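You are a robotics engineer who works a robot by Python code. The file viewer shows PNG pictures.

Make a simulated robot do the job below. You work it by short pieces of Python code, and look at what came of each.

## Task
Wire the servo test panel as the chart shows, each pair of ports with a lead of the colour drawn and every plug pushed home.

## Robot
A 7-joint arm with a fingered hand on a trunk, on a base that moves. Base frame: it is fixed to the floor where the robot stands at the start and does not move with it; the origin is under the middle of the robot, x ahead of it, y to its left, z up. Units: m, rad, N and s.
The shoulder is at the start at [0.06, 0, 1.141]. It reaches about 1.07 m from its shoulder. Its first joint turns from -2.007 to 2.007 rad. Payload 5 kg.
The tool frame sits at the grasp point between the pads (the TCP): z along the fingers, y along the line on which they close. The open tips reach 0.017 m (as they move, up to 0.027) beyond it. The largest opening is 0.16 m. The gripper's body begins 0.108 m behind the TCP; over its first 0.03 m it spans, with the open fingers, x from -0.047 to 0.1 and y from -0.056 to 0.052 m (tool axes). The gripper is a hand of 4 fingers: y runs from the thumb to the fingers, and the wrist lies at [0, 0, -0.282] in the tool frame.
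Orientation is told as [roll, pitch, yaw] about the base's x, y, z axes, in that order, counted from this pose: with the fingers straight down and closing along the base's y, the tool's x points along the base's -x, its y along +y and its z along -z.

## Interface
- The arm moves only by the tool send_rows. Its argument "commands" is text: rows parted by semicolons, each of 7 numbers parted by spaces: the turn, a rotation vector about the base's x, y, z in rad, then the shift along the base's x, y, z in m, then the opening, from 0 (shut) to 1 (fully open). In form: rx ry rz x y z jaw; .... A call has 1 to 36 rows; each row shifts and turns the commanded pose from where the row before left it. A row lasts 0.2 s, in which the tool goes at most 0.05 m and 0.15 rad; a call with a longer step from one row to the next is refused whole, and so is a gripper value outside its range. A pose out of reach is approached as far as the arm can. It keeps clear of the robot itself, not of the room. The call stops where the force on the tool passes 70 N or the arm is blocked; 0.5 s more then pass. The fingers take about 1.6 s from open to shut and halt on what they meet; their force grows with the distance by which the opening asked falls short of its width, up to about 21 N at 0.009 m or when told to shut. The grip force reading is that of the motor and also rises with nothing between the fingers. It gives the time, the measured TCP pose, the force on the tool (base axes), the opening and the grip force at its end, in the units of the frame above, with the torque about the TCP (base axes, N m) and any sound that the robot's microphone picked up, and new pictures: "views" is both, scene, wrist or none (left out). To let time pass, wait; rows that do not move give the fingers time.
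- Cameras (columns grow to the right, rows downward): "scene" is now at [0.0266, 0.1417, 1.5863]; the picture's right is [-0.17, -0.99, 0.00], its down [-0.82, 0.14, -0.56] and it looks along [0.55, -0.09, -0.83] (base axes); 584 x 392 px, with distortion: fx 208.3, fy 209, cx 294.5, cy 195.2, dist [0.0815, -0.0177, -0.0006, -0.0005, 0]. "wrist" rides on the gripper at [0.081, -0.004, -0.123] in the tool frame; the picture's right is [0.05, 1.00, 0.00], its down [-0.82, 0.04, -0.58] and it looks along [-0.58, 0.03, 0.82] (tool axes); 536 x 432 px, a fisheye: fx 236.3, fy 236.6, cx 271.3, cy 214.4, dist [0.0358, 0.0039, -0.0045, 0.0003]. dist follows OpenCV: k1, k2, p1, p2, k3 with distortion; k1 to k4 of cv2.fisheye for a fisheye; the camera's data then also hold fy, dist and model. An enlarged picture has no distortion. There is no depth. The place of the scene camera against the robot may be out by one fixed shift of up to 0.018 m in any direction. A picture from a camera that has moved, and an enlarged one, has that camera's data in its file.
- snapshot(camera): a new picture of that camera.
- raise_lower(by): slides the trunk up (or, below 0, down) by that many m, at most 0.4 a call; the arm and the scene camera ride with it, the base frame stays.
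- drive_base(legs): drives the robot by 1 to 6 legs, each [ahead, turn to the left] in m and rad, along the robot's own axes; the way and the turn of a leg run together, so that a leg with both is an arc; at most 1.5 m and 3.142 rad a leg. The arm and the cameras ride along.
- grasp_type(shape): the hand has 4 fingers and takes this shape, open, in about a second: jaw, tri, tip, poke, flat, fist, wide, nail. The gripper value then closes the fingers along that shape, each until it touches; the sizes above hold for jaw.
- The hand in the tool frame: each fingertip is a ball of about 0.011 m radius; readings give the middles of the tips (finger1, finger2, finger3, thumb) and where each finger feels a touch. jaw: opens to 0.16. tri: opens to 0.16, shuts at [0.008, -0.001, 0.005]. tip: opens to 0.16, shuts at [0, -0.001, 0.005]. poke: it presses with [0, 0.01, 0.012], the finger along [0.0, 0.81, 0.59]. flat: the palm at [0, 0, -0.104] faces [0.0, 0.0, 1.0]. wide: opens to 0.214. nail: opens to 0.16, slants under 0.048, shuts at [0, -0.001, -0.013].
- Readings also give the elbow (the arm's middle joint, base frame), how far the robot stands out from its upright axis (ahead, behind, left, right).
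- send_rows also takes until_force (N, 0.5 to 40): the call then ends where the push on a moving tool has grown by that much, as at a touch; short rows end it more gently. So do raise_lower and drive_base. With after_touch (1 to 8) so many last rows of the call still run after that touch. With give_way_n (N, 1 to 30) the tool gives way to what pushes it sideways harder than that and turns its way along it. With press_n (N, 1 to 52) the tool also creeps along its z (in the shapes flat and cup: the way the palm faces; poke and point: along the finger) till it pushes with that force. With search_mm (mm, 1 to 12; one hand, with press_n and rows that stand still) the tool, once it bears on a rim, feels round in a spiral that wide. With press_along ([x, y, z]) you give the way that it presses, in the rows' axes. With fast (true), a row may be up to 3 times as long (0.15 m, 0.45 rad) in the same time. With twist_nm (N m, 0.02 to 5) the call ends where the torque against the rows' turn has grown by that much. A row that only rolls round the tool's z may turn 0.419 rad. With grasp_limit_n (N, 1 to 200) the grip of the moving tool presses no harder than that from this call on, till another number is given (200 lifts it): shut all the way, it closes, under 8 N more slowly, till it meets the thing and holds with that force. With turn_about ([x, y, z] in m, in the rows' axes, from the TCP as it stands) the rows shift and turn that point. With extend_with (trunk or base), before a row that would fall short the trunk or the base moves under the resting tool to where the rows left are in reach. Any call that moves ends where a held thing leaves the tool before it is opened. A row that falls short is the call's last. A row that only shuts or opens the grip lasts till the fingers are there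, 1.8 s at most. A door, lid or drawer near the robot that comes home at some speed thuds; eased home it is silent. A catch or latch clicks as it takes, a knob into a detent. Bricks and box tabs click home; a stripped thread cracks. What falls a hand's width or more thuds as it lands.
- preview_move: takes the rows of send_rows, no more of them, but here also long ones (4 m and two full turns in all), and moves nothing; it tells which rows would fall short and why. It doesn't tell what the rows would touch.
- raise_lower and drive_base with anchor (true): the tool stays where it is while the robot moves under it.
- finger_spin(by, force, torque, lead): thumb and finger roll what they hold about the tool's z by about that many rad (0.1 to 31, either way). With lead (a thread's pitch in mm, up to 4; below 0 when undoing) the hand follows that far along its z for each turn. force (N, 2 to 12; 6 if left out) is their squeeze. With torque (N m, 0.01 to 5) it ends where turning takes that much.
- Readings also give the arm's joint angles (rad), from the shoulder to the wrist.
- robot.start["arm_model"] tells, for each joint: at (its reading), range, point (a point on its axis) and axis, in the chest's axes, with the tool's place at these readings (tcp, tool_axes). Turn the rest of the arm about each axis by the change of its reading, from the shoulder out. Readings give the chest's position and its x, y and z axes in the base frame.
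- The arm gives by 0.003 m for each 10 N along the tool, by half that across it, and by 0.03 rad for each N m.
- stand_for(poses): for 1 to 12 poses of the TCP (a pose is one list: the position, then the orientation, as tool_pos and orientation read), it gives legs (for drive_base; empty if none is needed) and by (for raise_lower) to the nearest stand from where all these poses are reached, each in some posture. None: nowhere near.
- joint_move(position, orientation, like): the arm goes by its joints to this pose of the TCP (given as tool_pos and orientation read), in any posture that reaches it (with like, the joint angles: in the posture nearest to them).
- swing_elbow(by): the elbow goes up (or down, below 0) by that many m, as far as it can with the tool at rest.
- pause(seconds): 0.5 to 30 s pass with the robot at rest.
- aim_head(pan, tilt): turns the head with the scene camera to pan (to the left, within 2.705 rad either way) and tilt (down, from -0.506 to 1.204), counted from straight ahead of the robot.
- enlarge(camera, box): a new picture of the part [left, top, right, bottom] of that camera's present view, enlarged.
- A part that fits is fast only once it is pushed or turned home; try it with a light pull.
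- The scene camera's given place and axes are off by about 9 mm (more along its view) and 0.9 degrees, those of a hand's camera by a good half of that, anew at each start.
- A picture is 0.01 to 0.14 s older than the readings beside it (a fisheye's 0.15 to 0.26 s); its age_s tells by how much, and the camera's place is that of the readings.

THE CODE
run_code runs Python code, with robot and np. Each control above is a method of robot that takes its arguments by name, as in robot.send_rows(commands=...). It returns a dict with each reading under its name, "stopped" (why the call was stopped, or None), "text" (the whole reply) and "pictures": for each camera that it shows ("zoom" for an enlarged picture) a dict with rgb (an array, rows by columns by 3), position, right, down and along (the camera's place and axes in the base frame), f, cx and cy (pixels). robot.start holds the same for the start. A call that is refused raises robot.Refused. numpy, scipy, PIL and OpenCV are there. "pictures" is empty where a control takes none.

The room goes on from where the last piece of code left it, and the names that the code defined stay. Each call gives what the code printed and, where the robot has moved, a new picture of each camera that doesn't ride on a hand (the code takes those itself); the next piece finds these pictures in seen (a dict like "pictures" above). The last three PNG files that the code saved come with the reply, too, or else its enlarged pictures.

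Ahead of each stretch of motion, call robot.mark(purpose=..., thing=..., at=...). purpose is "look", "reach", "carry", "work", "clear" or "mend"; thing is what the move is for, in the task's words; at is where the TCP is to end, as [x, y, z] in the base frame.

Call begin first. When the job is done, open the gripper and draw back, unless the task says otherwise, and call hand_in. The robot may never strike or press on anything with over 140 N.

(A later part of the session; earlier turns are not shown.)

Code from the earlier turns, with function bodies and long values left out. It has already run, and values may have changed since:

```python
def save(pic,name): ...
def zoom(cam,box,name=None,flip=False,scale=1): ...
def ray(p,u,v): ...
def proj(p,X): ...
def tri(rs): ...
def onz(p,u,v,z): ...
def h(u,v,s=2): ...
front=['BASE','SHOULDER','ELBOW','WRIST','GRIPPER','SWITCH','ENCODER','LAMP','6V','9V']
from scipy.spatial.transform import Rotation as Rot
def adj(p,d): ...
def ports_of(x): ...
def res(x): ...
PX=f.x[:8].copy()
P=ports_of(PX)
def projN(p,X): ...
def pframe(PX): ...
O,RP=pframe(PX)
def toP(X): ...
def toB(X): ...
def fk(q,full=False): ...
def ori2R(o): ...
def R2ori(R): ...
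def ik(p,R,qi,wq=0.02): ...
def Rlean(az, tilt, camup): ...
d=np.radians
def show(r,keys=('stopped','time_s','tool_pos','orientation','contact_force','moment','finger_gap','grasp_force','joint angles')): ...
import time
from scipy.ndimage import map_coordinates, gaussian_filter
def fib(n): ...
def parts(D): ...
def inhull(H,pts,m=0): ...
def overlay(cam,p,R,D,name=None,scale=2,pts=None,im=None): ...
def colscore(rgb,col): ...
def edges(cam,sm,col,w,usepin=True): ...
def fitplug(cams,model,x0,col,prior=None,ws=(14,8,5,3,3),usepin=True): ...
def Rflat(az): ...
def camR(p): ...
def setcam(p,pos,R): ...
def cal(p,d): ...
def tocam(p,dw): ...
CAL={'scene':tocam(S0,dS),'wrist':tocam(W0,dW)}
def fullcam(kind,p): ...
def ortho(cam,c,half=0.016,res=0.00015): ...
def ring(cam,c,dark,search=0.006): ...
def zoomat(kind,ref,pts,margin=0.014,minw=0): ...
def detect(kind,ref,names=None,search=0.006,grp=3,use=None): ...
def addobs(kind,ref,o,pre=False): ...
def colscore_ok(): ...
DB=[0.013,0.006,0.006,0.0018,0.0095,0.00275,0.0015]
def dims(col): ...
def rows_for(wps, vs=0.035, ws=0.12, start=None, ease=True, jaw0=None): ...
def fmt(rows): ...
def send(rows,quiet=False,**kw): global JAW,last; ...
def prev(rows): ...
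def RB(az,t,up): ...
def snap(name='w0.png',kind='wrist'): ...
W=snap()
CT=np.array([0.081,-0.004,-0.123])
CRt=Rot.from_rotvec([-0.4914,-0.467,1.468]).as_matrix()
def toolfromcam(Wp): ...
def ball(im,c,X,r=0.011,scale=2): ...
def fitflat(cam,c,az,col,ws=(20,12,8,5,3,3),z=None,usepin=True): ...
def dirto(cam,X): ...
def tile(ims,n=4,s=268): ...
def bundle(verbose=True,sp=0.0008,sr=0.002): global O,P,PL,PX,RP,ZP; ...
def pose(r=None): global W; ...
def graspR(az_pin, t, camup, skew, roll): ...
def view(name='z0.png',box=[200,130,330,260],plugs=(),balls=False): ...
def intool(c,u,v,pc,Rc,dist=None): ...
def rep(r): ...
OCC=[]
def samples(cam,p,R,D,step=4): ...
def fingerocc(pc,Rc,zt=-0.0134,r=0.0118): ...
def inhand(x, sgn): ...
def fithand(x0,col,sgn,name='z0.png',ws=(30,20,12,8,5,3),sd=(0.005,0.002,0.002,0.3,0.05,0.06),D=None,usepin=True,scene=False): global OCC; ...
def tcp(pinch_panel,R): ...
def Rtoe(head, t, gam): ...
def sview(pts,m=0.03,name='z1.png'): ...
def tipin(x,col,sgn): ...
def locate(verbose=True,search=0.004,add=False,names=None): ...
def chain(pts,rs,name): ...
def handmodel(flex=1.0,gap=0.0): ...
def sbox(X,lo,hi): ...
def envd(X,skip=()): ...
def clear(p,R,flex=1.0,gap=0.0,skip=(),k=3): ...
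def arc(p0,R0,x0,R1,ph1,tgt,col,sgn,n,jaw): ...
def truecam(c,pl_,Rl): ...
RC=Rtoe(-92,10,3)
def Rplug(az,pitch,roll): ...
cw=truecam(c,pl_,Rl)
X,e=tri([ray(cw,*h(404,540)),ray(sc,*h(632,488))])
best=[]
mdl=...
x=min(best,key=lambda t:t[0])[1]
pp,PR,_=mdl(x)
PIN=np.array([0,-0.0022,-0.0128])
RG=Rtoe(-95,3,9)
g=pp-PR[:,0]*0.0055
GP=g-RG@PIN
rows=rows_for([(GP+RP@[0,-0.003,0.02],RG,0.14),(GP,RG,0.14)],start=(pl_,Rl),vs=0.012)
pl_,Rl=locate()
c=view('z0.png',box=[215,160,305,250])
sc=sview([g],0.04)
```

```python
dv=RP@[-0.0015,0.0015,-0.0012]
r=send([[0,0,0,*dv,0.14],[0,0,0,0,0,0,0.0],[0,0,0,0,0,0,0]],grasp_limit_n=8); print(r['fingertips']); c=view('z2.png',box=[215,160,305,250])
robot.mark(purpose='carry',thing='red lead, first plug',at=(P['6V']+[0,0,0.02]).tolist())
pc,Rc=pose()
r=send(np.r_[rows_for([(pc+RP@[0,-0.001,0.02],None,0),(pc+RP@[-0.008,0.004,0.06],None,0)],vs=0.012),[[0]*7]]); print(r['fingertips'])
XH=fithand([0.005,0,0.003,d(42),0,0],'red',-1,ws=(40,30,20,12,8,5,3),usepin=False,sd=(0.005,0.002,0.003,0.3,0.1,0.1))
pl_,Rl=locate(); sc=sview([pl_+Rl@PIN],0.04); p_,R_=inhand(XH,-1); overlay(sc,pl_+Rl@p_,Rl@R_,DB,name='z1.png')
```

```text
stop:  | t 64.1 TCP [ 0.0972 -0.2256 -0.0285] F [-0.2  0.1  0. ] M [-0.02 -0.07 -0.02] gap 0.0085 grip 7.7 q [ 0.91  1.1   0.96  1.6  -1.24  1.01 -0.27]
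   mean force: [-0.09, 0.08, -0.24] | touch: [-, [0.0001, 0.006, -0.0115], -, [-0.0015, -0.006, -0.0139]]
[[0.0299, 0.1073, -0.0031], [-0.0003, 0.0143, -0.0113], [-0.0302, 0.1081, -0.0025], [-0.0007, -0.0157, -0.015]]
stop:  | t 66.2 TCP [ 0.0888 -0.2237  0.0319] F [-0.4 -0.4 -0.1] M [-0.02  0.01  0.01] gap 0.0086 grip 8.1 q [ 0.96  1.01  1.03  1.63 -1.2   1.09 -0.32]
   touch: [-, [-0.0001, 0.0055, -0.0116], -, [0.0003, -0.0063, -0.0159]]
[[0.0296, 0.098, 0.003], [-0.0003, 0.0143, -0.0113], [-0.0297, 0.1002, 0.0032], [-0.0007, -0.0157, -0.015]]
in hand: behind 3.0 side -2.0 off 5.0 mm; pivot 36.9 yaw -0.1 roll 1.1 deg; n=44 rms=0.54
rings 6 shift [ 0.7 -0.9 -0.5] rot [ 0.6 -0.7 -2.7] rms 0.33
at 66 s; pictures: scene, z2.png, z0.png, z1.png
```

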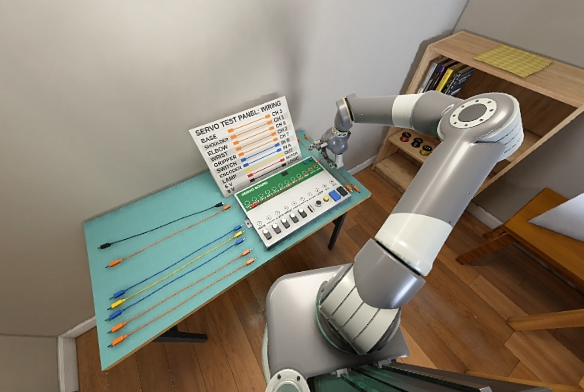

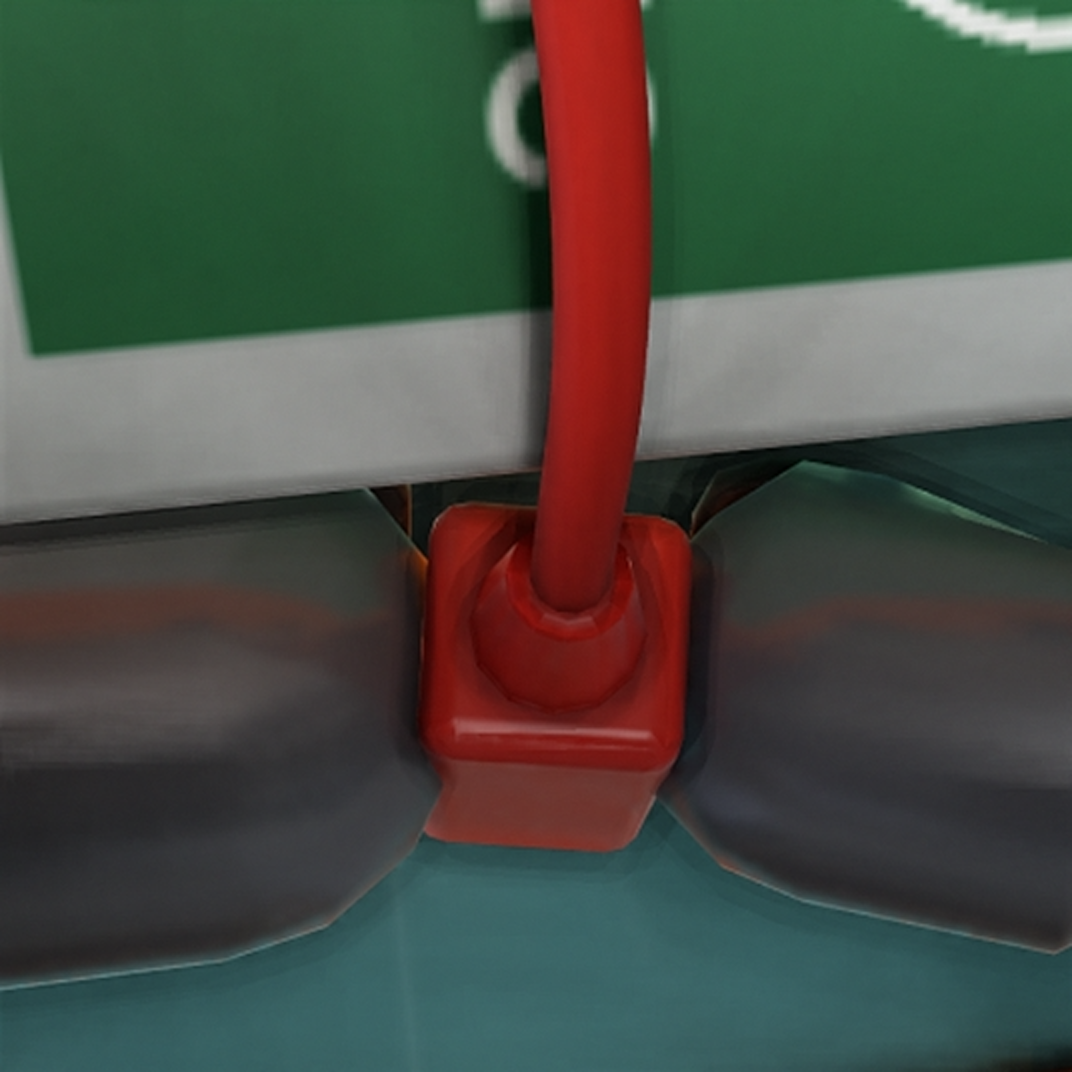

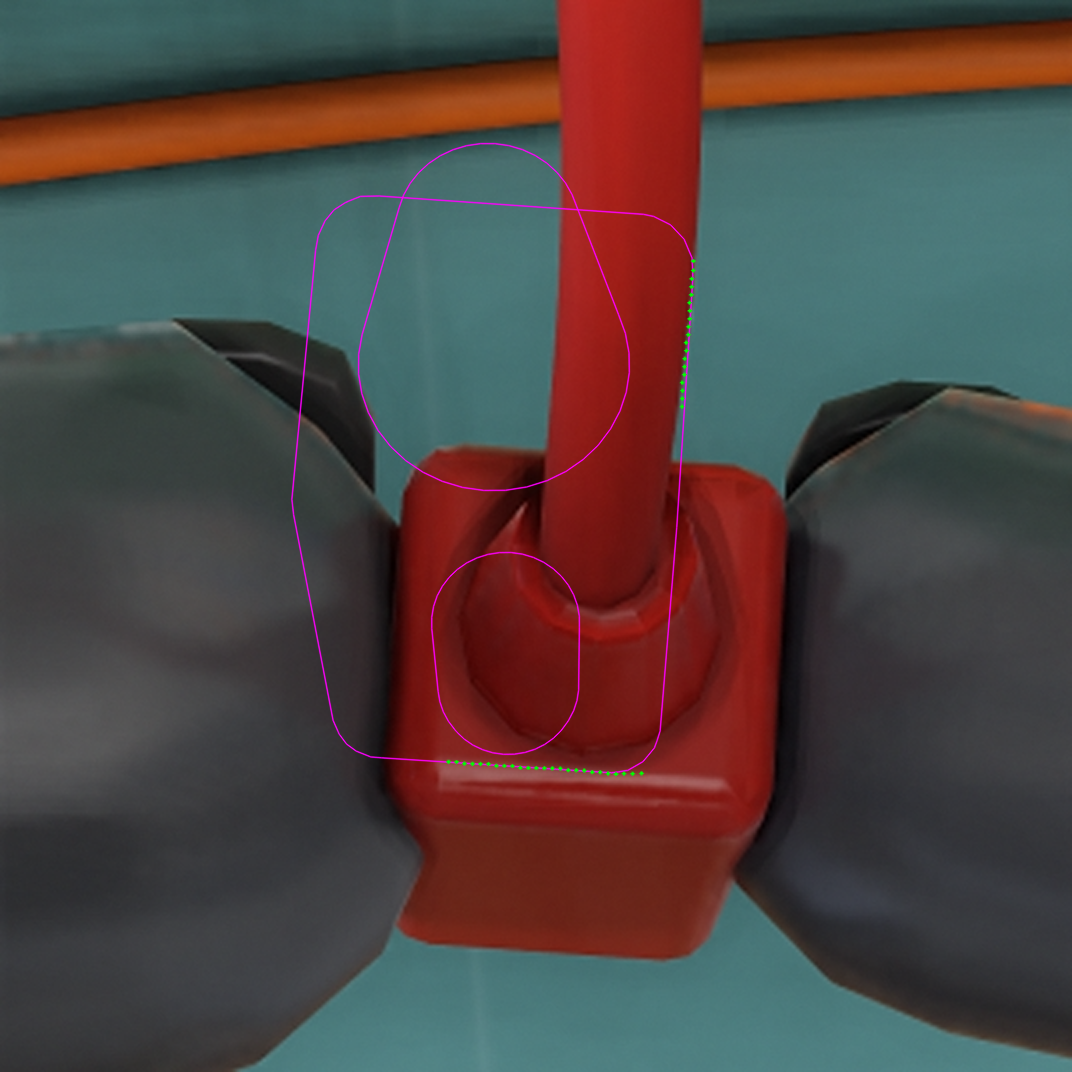

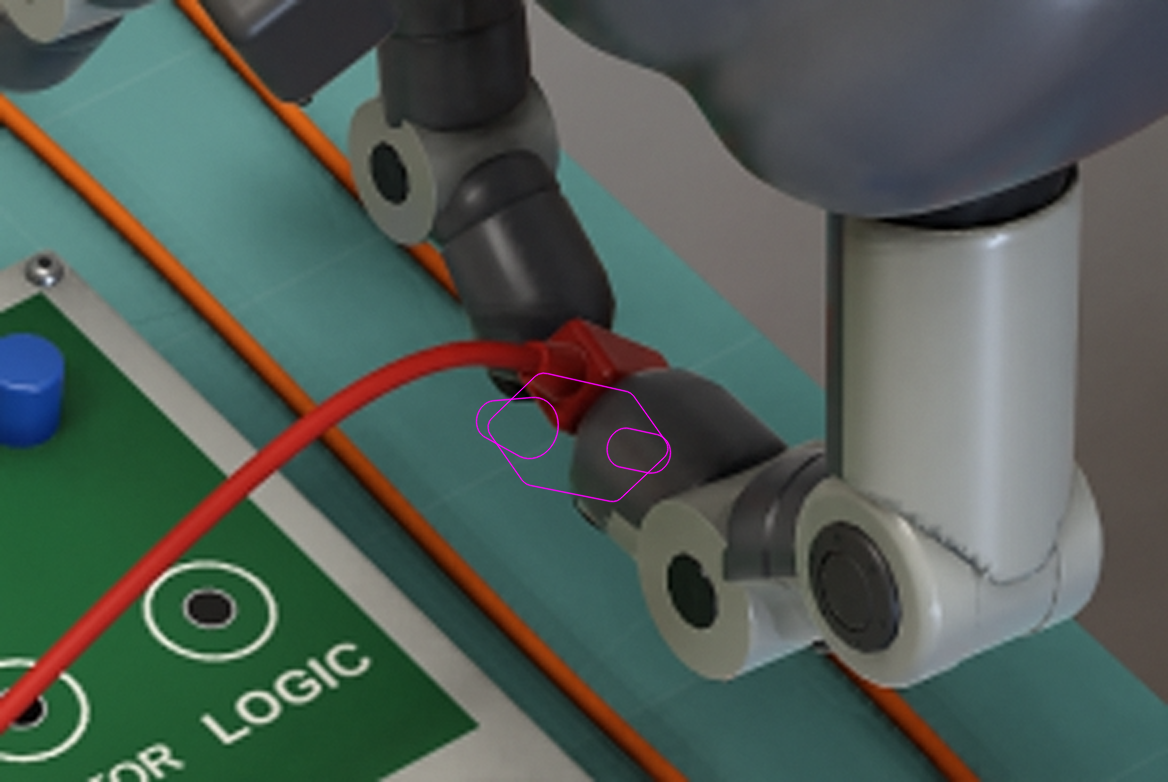

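```python
t0=time.time(); f=bundle(); print(time.time()-t0); print('cam in tool',(CT+CRt@CAL['wrist'][:3]).round(4))
def score(cam,p,R,D,col,usepin=False):
    sm=[s for s in samples(cam,p,R,D)[0] if usepin or s[0]==0]; E=edges(cam,sm,col,2.5,usepin); return sum(np.exp(-0.5*(np.linalg.norm(q-s[4])/1.0)**2) for s,q in E)
def coarse(cam,mdl,x0,col,rng=90):
    # shift of the whole outline in the picture that best matches the colour's edges
    sm=[s for s in samples(cam,*mdl(x0),step=3)[0] if s[0]==0]; pt=np.array([s[4] for s in sm]); n=np.array([s[5] for s in sm])
    sc_=gaussian_filter(colscore(cam['rgb'],col),2.0); best=(-1,None)
    g=np.arange(-rng,rng+1,3.); S=np.stack(np.meshgrid(g,g),-1).reshape(-1,2)
    a=map_coordinates(sc_,((pt-n*5)[None]+S[:,None]).transpose(2,0,1)[::-1],order=1,mode='nearest'); b=map_coordinates(sc_,((pt+n*5)[None]+S[:,None]).transpose(2,0,1)[::-1],order=1,mode='nearest')
    v=np.clip(a-b,-0.2,0.35).sum(1); return S[v.argmax()],v.max()
def fithand(x0,col,sgn,name='z0.png',ws=(14,10,6,4,3),sd=(0.004,0.003,0.003,0.3,0.06,0.08),D=None,usepin=False,phs=(0,),quiet=False):
    global OCC
    pc,Rc=pose(); D=D or dims(col)
    def mdl(x): p,R=inhand(x,sgn); return pc+Rc@p,Rc@R,D
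    x0=np.array(x0,float); p,R,_=mdl(x0); cam=cal(zoomat('wrist',W,[p+R[:,0]*0.02,p-R[:,0]*0.012],0.013),CAL['wrist'])
    OCC=fingerocc(pc,Rc,PIN[2],r=0.0108); out=[]
    for dph in phs:
        x=x0.copy(); x[3]+=d(dph); S,v=coarse(cam,mdl,x,col); p,R,_=mdl(x)
        dep=(p-cam['position'])@cam['along']; dp=(cam['right']*S[0]+cam['down']*S[1])*dep/cam['f']; q=dp@R; x[:3]+=[q[0],q[1],-q[2]]
        xs=x.copy()
        try: x,E,f=fitplug([cam],mdl,x,col,prior=lambda x:(x-xs)/np.array(sd)*2,ws=ws,usepin=usepin)
        except ValueError: continue
        out.append((score(cam,*mdl(x),col,usepin),x,E,f))
    OCC=[]
    if not out: print('no plug seen'); save(cam,name or 'z0.png'); return None
    s_,x,E,f=max(out,key=lambda t:t[0]); overlay(cam,*mdl(x),name=name,pts=[q for _,q in E[0]])
    if not quiet: print('in hand: behind %.1f side %.1f off %.1f mm; pivot %.1f yaw %.1f roll %.1f deg; n=%d score=%.0f'%(*(x[:3]*1000),*np.degrees(x[3:]),len(E[0]),s_))
    return x
XH=fithand([0.005,0,0.0,d(42),0,0],'red',-1,phs=(-5,0,5))
pl_,Rl=locate(); sc=sview([pl_+Rl@PIN],0.04); p_,R_=inhand(XH,-1); overlay(sc,pl_+Rl@p_,Rl@R_,DB,name='z1.png')
```

```text
rms 0.33 O [ 0.6213 -0.1725  0.857 ] yaw 0.2675 ZP 0.827 sd [0.0007 0.0005 0.0007 0.0006]
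wrist [ 0.0058  0.0021  0.0067 -0.0059  0.0023 -0.0048] [0.0006 0.0005 0.001  0.0009 0.0009 0.0012]
scene [ 0.0135 -0.0006 -0.0119  0.0176 -0.001  -0.001 ] base [-0.0007 -0.0015  0.0009]
[[-0.9 -0.3 -0.  -0.2  0.2 -1. ]
 [-0.8 -0.2 -0.   0.6  0.1 -1.4]
 [ 0.9 -0.6  0.2  1.4 -0.4 -1. ]
 [ 0.3  0.7 -0.7  0.6 -0.8  0.5]
 [-1.   0.1  0.8 -0.8  0.1 -0.7]
 [ 1.  -0.2 -0.3  0.3 -0.3 -0.2]]
0.9766604900360107
cam in tool [ 0.0757  0.0021 -0.1187]
in hand: behind 6.2 side 2.4 off -0.8 mm; pivot 40.3 yaw -2.4 roll 0.9 deg; n=114 score=103
rings 6 shift [-0.7  0.2  0. ] rot [ 0.2 -0.4 -2.3] rms 0.28
at 66 s; pictures: z0.png, z1.png
```

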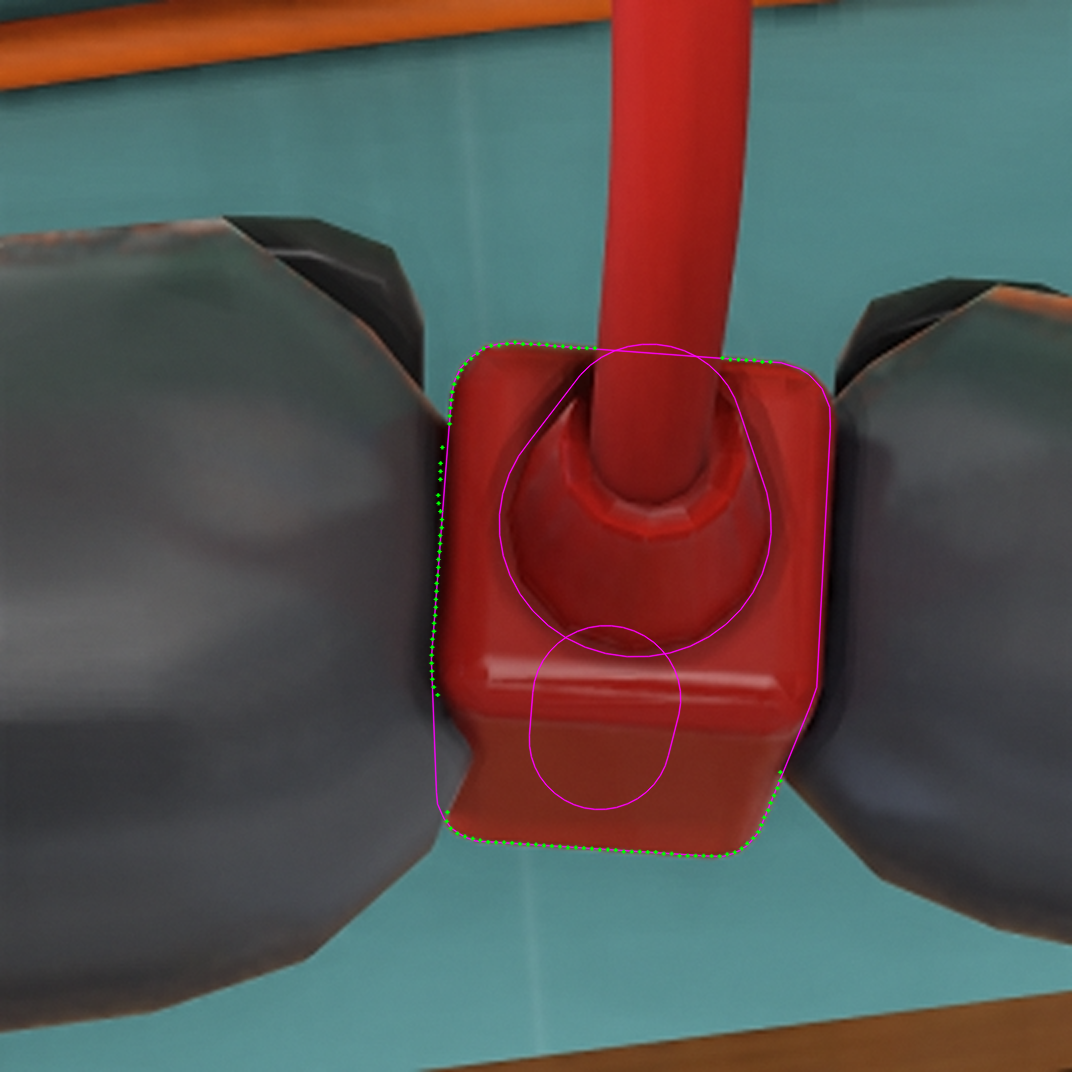

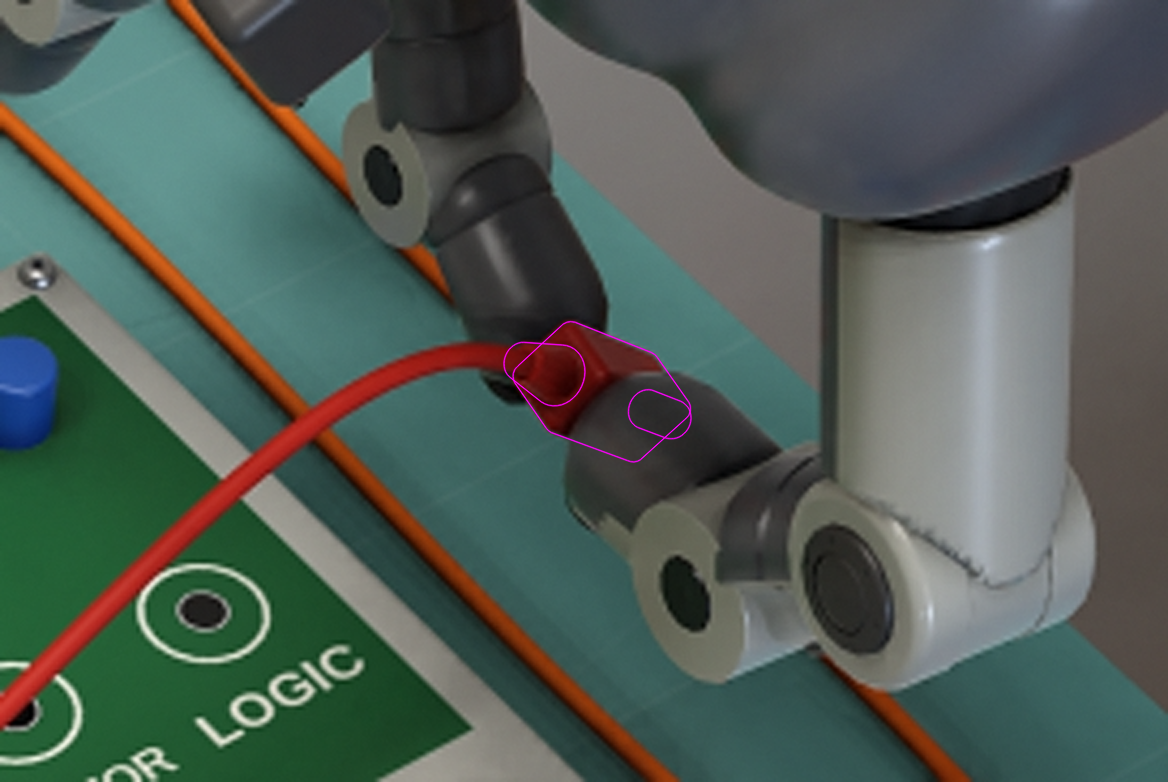

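```python
HEAD=-100; ct,Rp=tipin(XH,'red',-1)
RT=Rtoe(HEAD,21,11); tp=P['6V']+[0,0,0.007]-RT@ct; print(clear(tp-[0,0,0.007],RT),(RP.T@RT@Rp[:,0]).round(2))
rows=rows_for([(tp+RP@[0.02,-0.012,0.025],RT,0),(tp,RT,0)],start=(pl_,Rl),vs=0.025)
r=send(np.r_[rows,[[0]*7]*2])
def status(port,col,sgn=-1,add=False,phs=(0,),name='z0.png'):
    global XH,pl_,Rl,ct,Rp
    x=fithand(XH,col,sgn,phs=phs,name=name)
    if x is not None: XH=x
    pl_,Rl=locate(add=add); ct,Rp=tipin(XH,col,sgn); ax=RP.T@Rl@Rp[:,0]
    print('tip centre - hole (mm)',((pl_+Rl@ct-P[port])@RP*1000).round(2),'axis',ax.round(3),'off vertical %.1f'%np.degrees(np.arccos(-ax[2])),clear(pl_,Rl,skip=(port,)))
def sover(col,sgn=-1,m=0.04):
    sc=sview([pl_+Rl@PIN],m); p_,R_=inhand(XH,sgn); overlay(sc,pl_+Rl@p_,Rl@R_,dims(col),name='z1.png')
status('6V','red',add=True); sover('red')
```

```text
[('thumb/parts', np.float64(1.3)), ('outer-1/panel', np.float64(3.5)), ('nail/panel', np.float64(5.5))] [ 0.04 -0.49 -0.87]
stop:  | t 68.5 TCP [ 0.0008 -0.127   0.0165] F [ 0.2 -0.4 -0.7] M [-0.   -0.04 -0.01] gap 0.0087 grip 7.6 q [ 1.27  1.08  1.17  1.95 -1.03  0.97 -0.32]
   mean force: [-0.13, -0.12, -0.62] | touch: [-, [-0.0001, 0.0061, -0.0116], -, [0.0006, -0.0057, -0.015]]
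in hand: behind 6.1 side 2.4 off -0.9 mm; pivot 40.9 yaw -2.1 roll 0.6 deg; n=116 score=104
rings 9 shift [-0.3 -0.2 -0. ] rot [ 0.6  0.6 -0.7] rms 0.14
tip centre - hole (mm) [ 0.43 -0.16  5.96] axis [ 0.048 -0.487 -0.872] off vertical 29.3 [('thumb/parts', np.float64(7.1)), ('outer-1/panel', np.float64(9.4)), ('nail/panel', np.float64(11.5))]
at 69 s; pictures: scene, z0.png, z1.png
```

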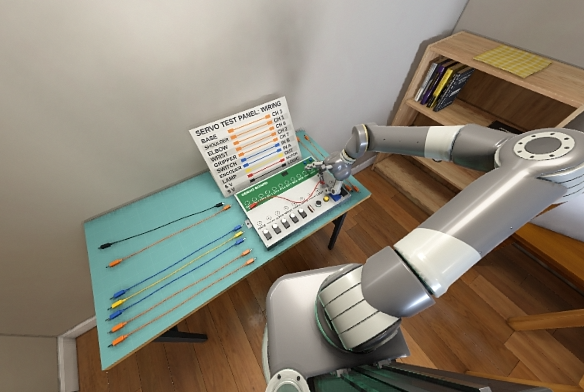

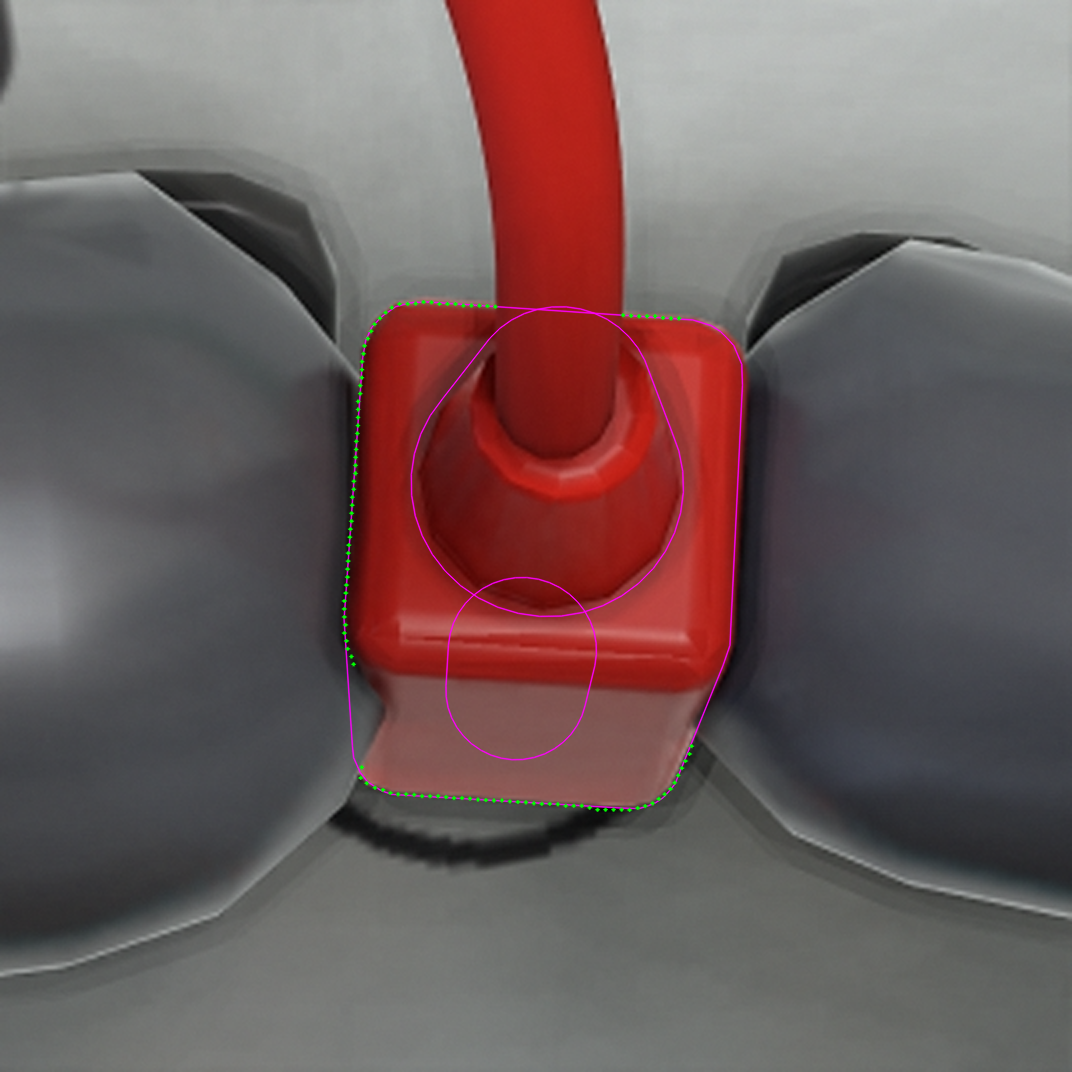

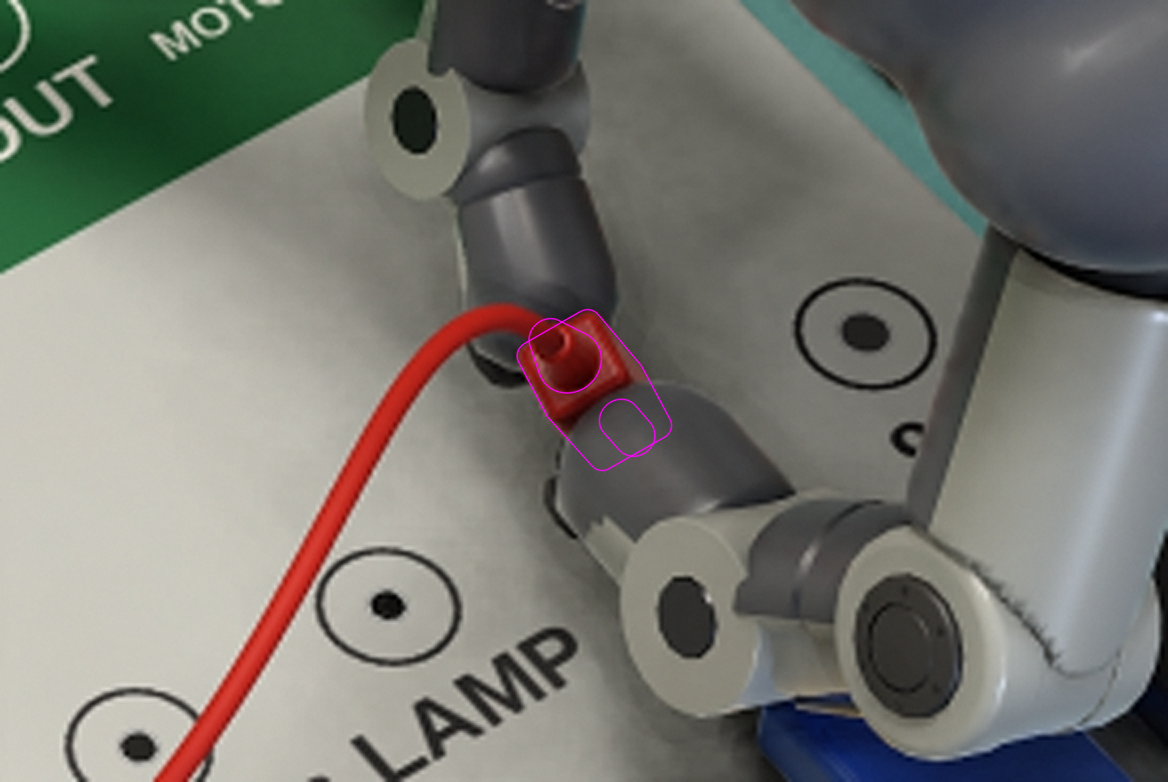

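```python
robot.mark(purpose='work',thing='red plug into 6 V',at=(P['6V']+[0,0,0.006]).tolist())
hv=RP@np.array([np.cos(d(HEAD)),np.sin(d(HEAD)),0]); e=P['6V']-(pl_+Rl@ct)-hv*0.0002
rows=[[0,0,0,e[0],e[1],-0.001,0]]+[[0,0,0,0,0,-0.001,0]]*8
r=send(rows,until_force=2.5,grasp_limit_n=4)
status('6V','red')
```

```text
stop: stopped in row 6: the force on the tool changed by as much as was aske | t 70.3 TCP [ 0.0015 -0.1264  0.0136] F [0.3 0.1 1.7] M [0.02 0.07 0.01] gap 0.0084 grip 4.3 q [ 1.26  1.08  1.17  1.96 -1.03  0.96 -0.32]
   touch: [-, [0.0005, 0.0054, -0.0119], -, [0.0001, -0.0061, -0.0134]]
in hand: behind 5.2 side 2.4 off -0.9 mm; pivot 41.2 yaw -2.1 roll 0.6 deg; n=121 score=110
rings 9 shift [0.1 0.2 0.7] rot [-0.2  1.  -2.3] rms 0.22
tip centre - hole (mm) [-0.16  1.37  3.92] axis [ 0.048 -0.483 -0.875] off vertical 29.0 [('thumb/parts', np.float64(4.5)), ('outer-1/panel', np.float64(6.3)), ('nail/panel', np.float64(8.7))]
at 70 s; pictures: scene, z0.png
```

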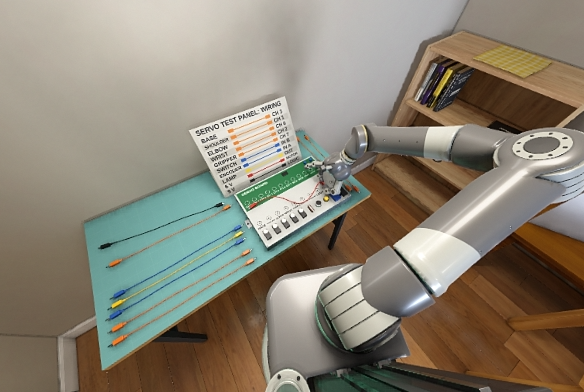

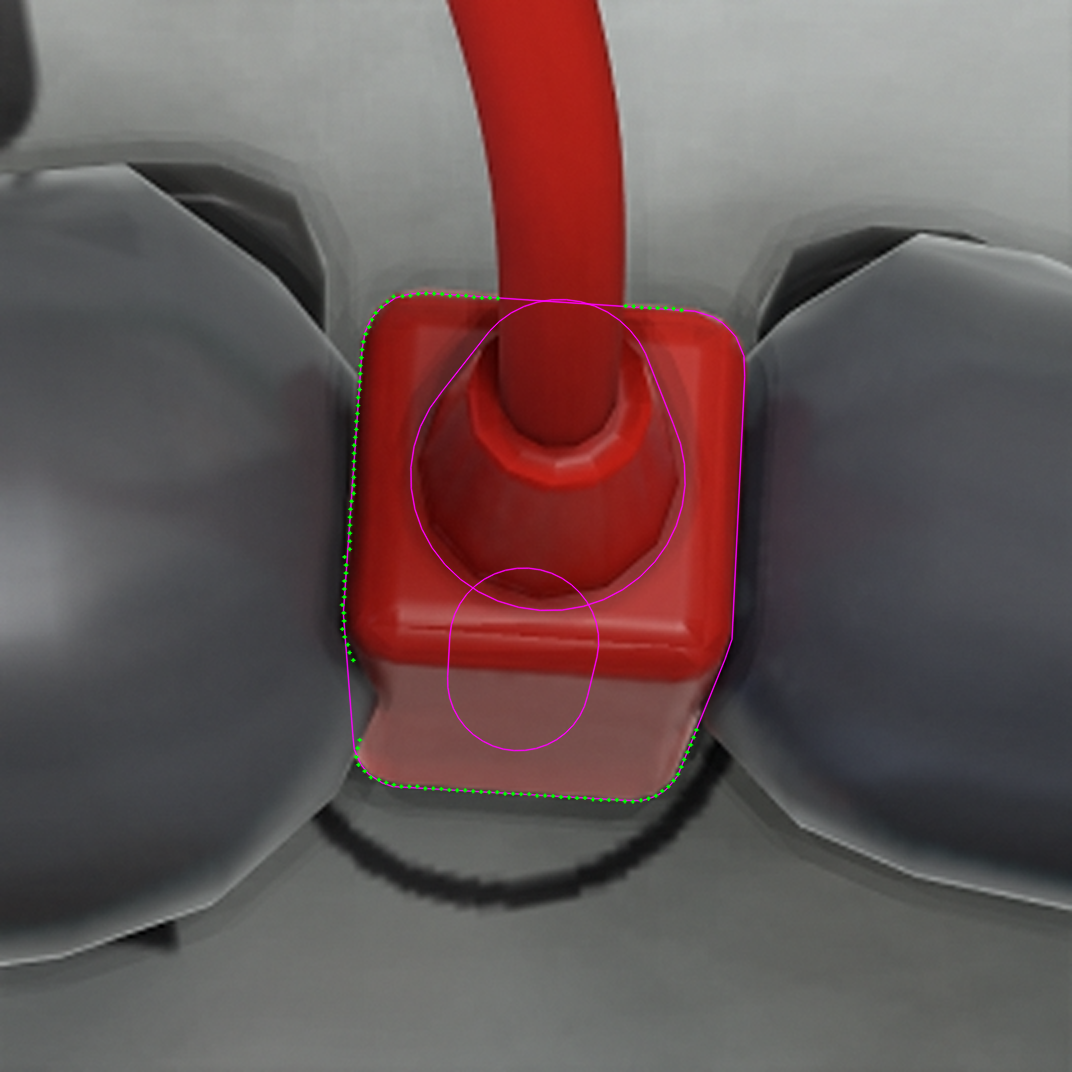

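```python
_envd=envd
def envd(X,skip=()):
    E=_envd(X,skip); c=E['parts']
    for n in front:
        v=toP(P[n])[1]; hw={'6V':0.016,'9V':0.016,'ENCODER':0.013,'LAMP':0.011,'SWITCH':0.006}.get(n,0.009); u1=-0.047 if n in('ENCODER','LAMP') else -0.041
        c=np.minimum(c,sbox(X,[-0.085,v-hw,0],[u1,v+hw,0.015]))
    E['parts']=c; return E
print(clear(pl_,Rl))
for head in(-100,-115,-125,-135):
    for t,gam in((21,9.5),(30,10.5)):
        R=Rtoe(head,t,gam); p=P['6V']-[0,0,0.001]-R@ct; print(head,t,gam,clear(p,R))
```

```text
[('thumb/parts', np.float64(-0.3)), ('outer-1/panel', np.float64(6.3)), ('nail/panel', np.float64(8.7))]
-100 21 9.5 [('thumb/parts', np.float64(-4.1)), ('outer-1/panel', np.float64(-0.8)), ('nail/panel', np.float64(4.3))]
-100 30 10.5 [('thumb/parts', np.float64(-4.2)), ('outer-1/panel', np.float64(-0.5)), ('nail/panel', np.float64(5.3))]
-115 21 9.5 [('outer-1/panel', np.float64(-0.8)), ('thumb/parts', np.float64(-0.1)), ('nail/panel', np.float64(4.3))]
-115 30 10.5 [('thumb/parts', np.float64(-0.9)), ('outer-1/panel', np.float64(-0.5)), ('nail/panel', np.float64(5.3))]
-125 21 9.5 [('outer-1/panel', np.float64(-0.8)), ('thumb/parts', np.float64(3.8)), ('nail/panel', np.float64(4.3))]
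-125 30 10.5 [('outer-1/panel', np.float64(-0.5)), ('thumb/parts', np.float64(1.3)), ('nail/panel', np.float64(5.3))]
-135 21 9.5 [('outer-1/panel', np.float64(2.5)), ('nail/panel', np.float64(4.3)), ('thumb/parts', np.float64(7.3))]
-135 30 10.5 [('outer-1/panel', np.float64(2.4)), ('thumb/parts', np.float64(4.1)), ('nail/panel', np.float64(5.3))]
at 70 s; pictures: none, as the robot has not moved
```

```python
HEAD=-131; hv=RP@np.array([np.cos(d(HEAD)),np.sin(d(HEAD)),0]); XH[0]=0.0057; ct,Rp=tipin(XH,'red',-1)
RT=Rtoe(HEAD,21,11.5); tp=P['6V']+[0,0,0.005]-RT@ct; print(clear(tp-[0,0,0.006],RT))
r=send(np.r_[rows_for([(tp,RT,0)],start=(pl_,Rl),ws=0.11),[[0]*7]*2]); status('6V','red',name=None)
e=P['6V']-(pl_+Rl@ct)-hv*0.0002
r=send([[0,0,0,e[0],e[1],-0.001,0]]+[[0,0,0,0,0,-0.001,0]]*8,until_force=2.5); status('6V','red')
```

```text
[('outer-1/panel', np.float64(3.5)), ('thumb/parts', np.float64(4.0)), ('nail/panel', np.float64(4.0))]
stop:  | t 72.2 TCP [ 0.0102 -0.1296  0.0146] F [0.1 0.7 0.1] M [0.01 0.03 0.01] gap 0.0084 grip 4.2 q [ 1.25  0.89  1.07  2.13 -1.01  0.54  0.45]
   mean force: [0.13, 0.19, -0.28] | touch: [-, [-0.0003, 0.0058, -0.0122], -, [-0.0004, -0.0054, -0.0135]]
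in hand: behind 4.8 side 2.3 off -0.9 mm; pivot 41.6 yaw -1.8 roll 0.8 deg; n=121 score=109
rings 10 shift [ 0.6 -0.6  0.1] rot [-1.2  0.6 -1.8] rms 0.23
tip centre - hole (mm) [1.09 0.87 5.37] axis [-0.185 -0.444 -0.877] off vertical 28.7 [('thumb/parts', np.float64(8.9)), ('nail/panel', np.float64(9.6)), ('outer-1/panel', np.float64(9.6))]
stop: stopped in row 8: the force on the tool changed by as much as was aske | t 76.3 TCP [ 0.0081 -0.1306  0.0095] F [0.  1.6 1.2] M [0.01 0.02 0.02] gap 0.0088 grip 3.0 q [ 1.25  0.89  1.05  2.13 -1.01  0.53  0.45]
   touch: [-, [0.0, 0.0055, -0.0118], -, [0.0003, -0.0058, -0.015]]
in hand: behind 5.5 side 2.3 off -0.8 mm; pivot 41.2 yaw -1.4 roll 0.7 deg; n=123 score=112
rings 10 shift [ 0.7 -1.9 -0.1] rot [-0.9  0.4 -1.3] rms 0.32
tip centre - hole (mm) [-0.17 -1.21  0.1 ] axis [-0.186 -0.455 -0.871] off vertical 29.4 [('thumb/parts', np.float64(4.2)), ('nail/panel', np.float64(4.8)), ('outer-1/panel', np.float64(5.4))]
at 76 s; pictures: scene, z0.png
```

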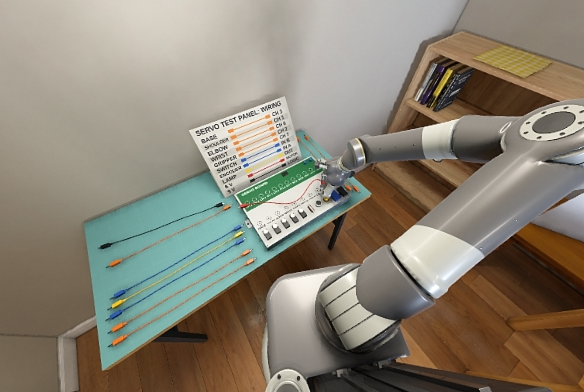

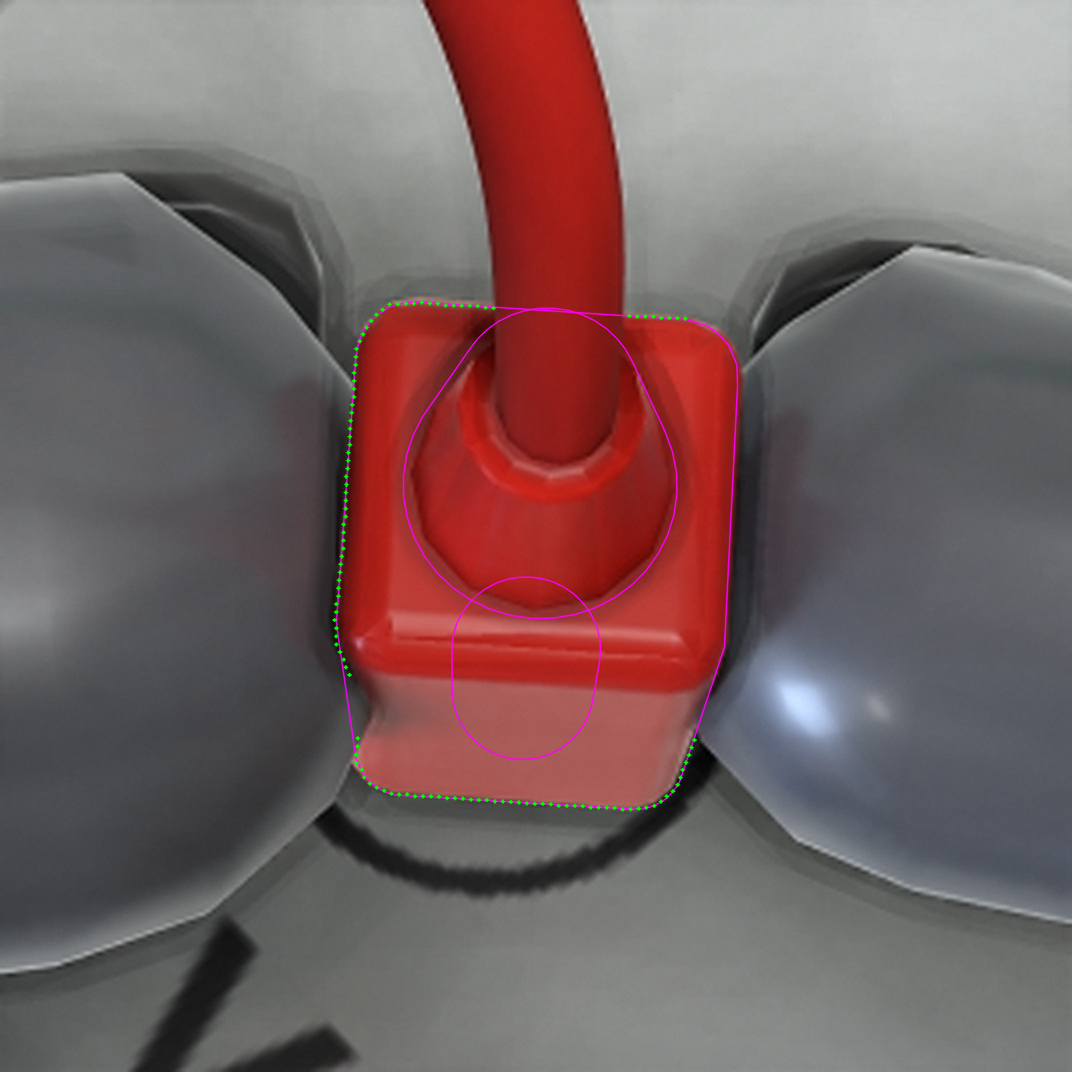

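```python
def standup(p0,R0,x,col,sgn,port,t_end,depth,side=2.0,n=14,jaw=0,lead=1.0,verbose=True,fwd=0.0):
    pin,Rin=inhand(x,sgn); D=dims(col); cl=np.array([D[0]+D[4]-D[5],0,0]); piv=(PIN-pin)@Rin   # pinch point in the plug's frame
    Rw0=R0@Rin; c0=p0+R0@(pin+Rin@cl); ax=Rw0[:,0]; down=np.array([0,0,-1.])
    yv=R0[:,1]*[1,1,0]; yv/=np.linalg.norm(yv); hv=np.cross(yv,[0,0,1.])*(-sgn)
    tgt=down*np.cos(d(side))+yv*np.sin(d(side))+hv*np.sin(d(fwd)); tgt/=np.linalg.norm(tgt)
    k=np.cross(ax,tgt); rv=k/np.linalg.norm(k)*np.arccos(ax@tgt)
    def hand(s,dl):
        Rw=Rot.from_rotvec(rv*s).as_matrix()@Rw0; Ri=Rin@Rot.from_euler('y',dl).as_matrix(); return Rw,Rw@Ri.T
    lean=lambda R:np.degrees(np.arcsin(-R[:,2]@hv))
    from scipy.optimize import brentq
    dl1=brentq(lambda dl:lean(hand(1,dl)[1])-t_end,-0.3,2.0); ps=[];Rs=[]; worst=[]
    for s in np.linspace(0,1,n+1):
        sp=min(1,s*lead); Rw,R=hand(sp,dl1*s); th=np.arccos(-Rw[2,0]); th0=np.arccos(-ax[2])
        f=1-max(0,(th-d(side)))/(th0-d(side)); zc=(c0-P[port])[2]+(-depth-(c0-P[port])[2])*(0.45*f+0.35*f*f+0.2*s)
        lat=(c0-P[port])*[1,1,0]*max(0,1-2.5*s)+hv*0.0005*min(1,2.5*s)*(1-f)
        c=P[port]+lat+[0,0,zc]; pinch=c+Rw@(piv-cl); ps.append(pinch-R@PIN); Rs.append(R); worst.append(clear(ps[-1],R,skip=(port,),k=1)[0])
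    if verbose: print('pivot by %.0f'%np.degrees(dl1),[(a,float(b)) for a,b in worst[::2]])
    Q=Rot.from_matrix(np.array(Rs)); x1=np.array(x); x1[3]+=dl1
    return np.c_[(Q[1:]*Q[:-1].inv()).as_rotvec(),np.diff(ps,axis=0),np.full(n,jaw)],x1
rows,x1=standup(pl_,Rl,XH,'red',-1,'6V',t_end=0,depth=0.004,side=2.5)
r=send(np.r_[rows,[[0]*7]*2],until_force=10); XH=x1
status('6V','red',phs=(-30,-15,-6,0,6)); sover('red')
```

```text
pivot by 49 [('thumb/parts', 4.2), ('nail/panel', 5.7), ('outer-1/panel', 6.4), ('outer-1/panel', 7.1), ('nail/panel', 7.8), ('outer+1/panel', 7.0), ('outer+1/panel', 2.6), ('outer+1/panel', -1.7)]
stop:  | t 79.7 TCP [ 0.0004 -0.1439  0.0096] F [-0.6  0.8  1. ] M [-0.01 -0.02 -0.01] gap 0.0086 grip 4.6 q [ 0.88  0.75  0.84  2.   -1.09  0.86  0.6 ]
   mean force: [-0.05, 0.42, 0.72] | touch: [-, [-0.0004, 0.0048, -0.0122], -, [0.0002, -0.0077, -0.0144]]
in hand: behind 1.0 side 1.4 off 0.1 mm; pivot 86.6 yaw 0.3 roll 0.5 deg; n=124 score=105
rings 7 shift [ 0.1 -0.1 -1.1] rot [-1.8 -0.9 -1. ] rms 0.35
tip centre - hole (mm) [-0.28 -0.01  0.57] axis [-0.001 -0.084 -0.996] off vertical 4.8 [('outer+1/panel', np.float64(-1.7)), ('nail/panel', np.float64(8.9)), ('thumb/parts', np.float64(9.6))]
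at 80 s; pictures: scene, z0.png, z1.png
```

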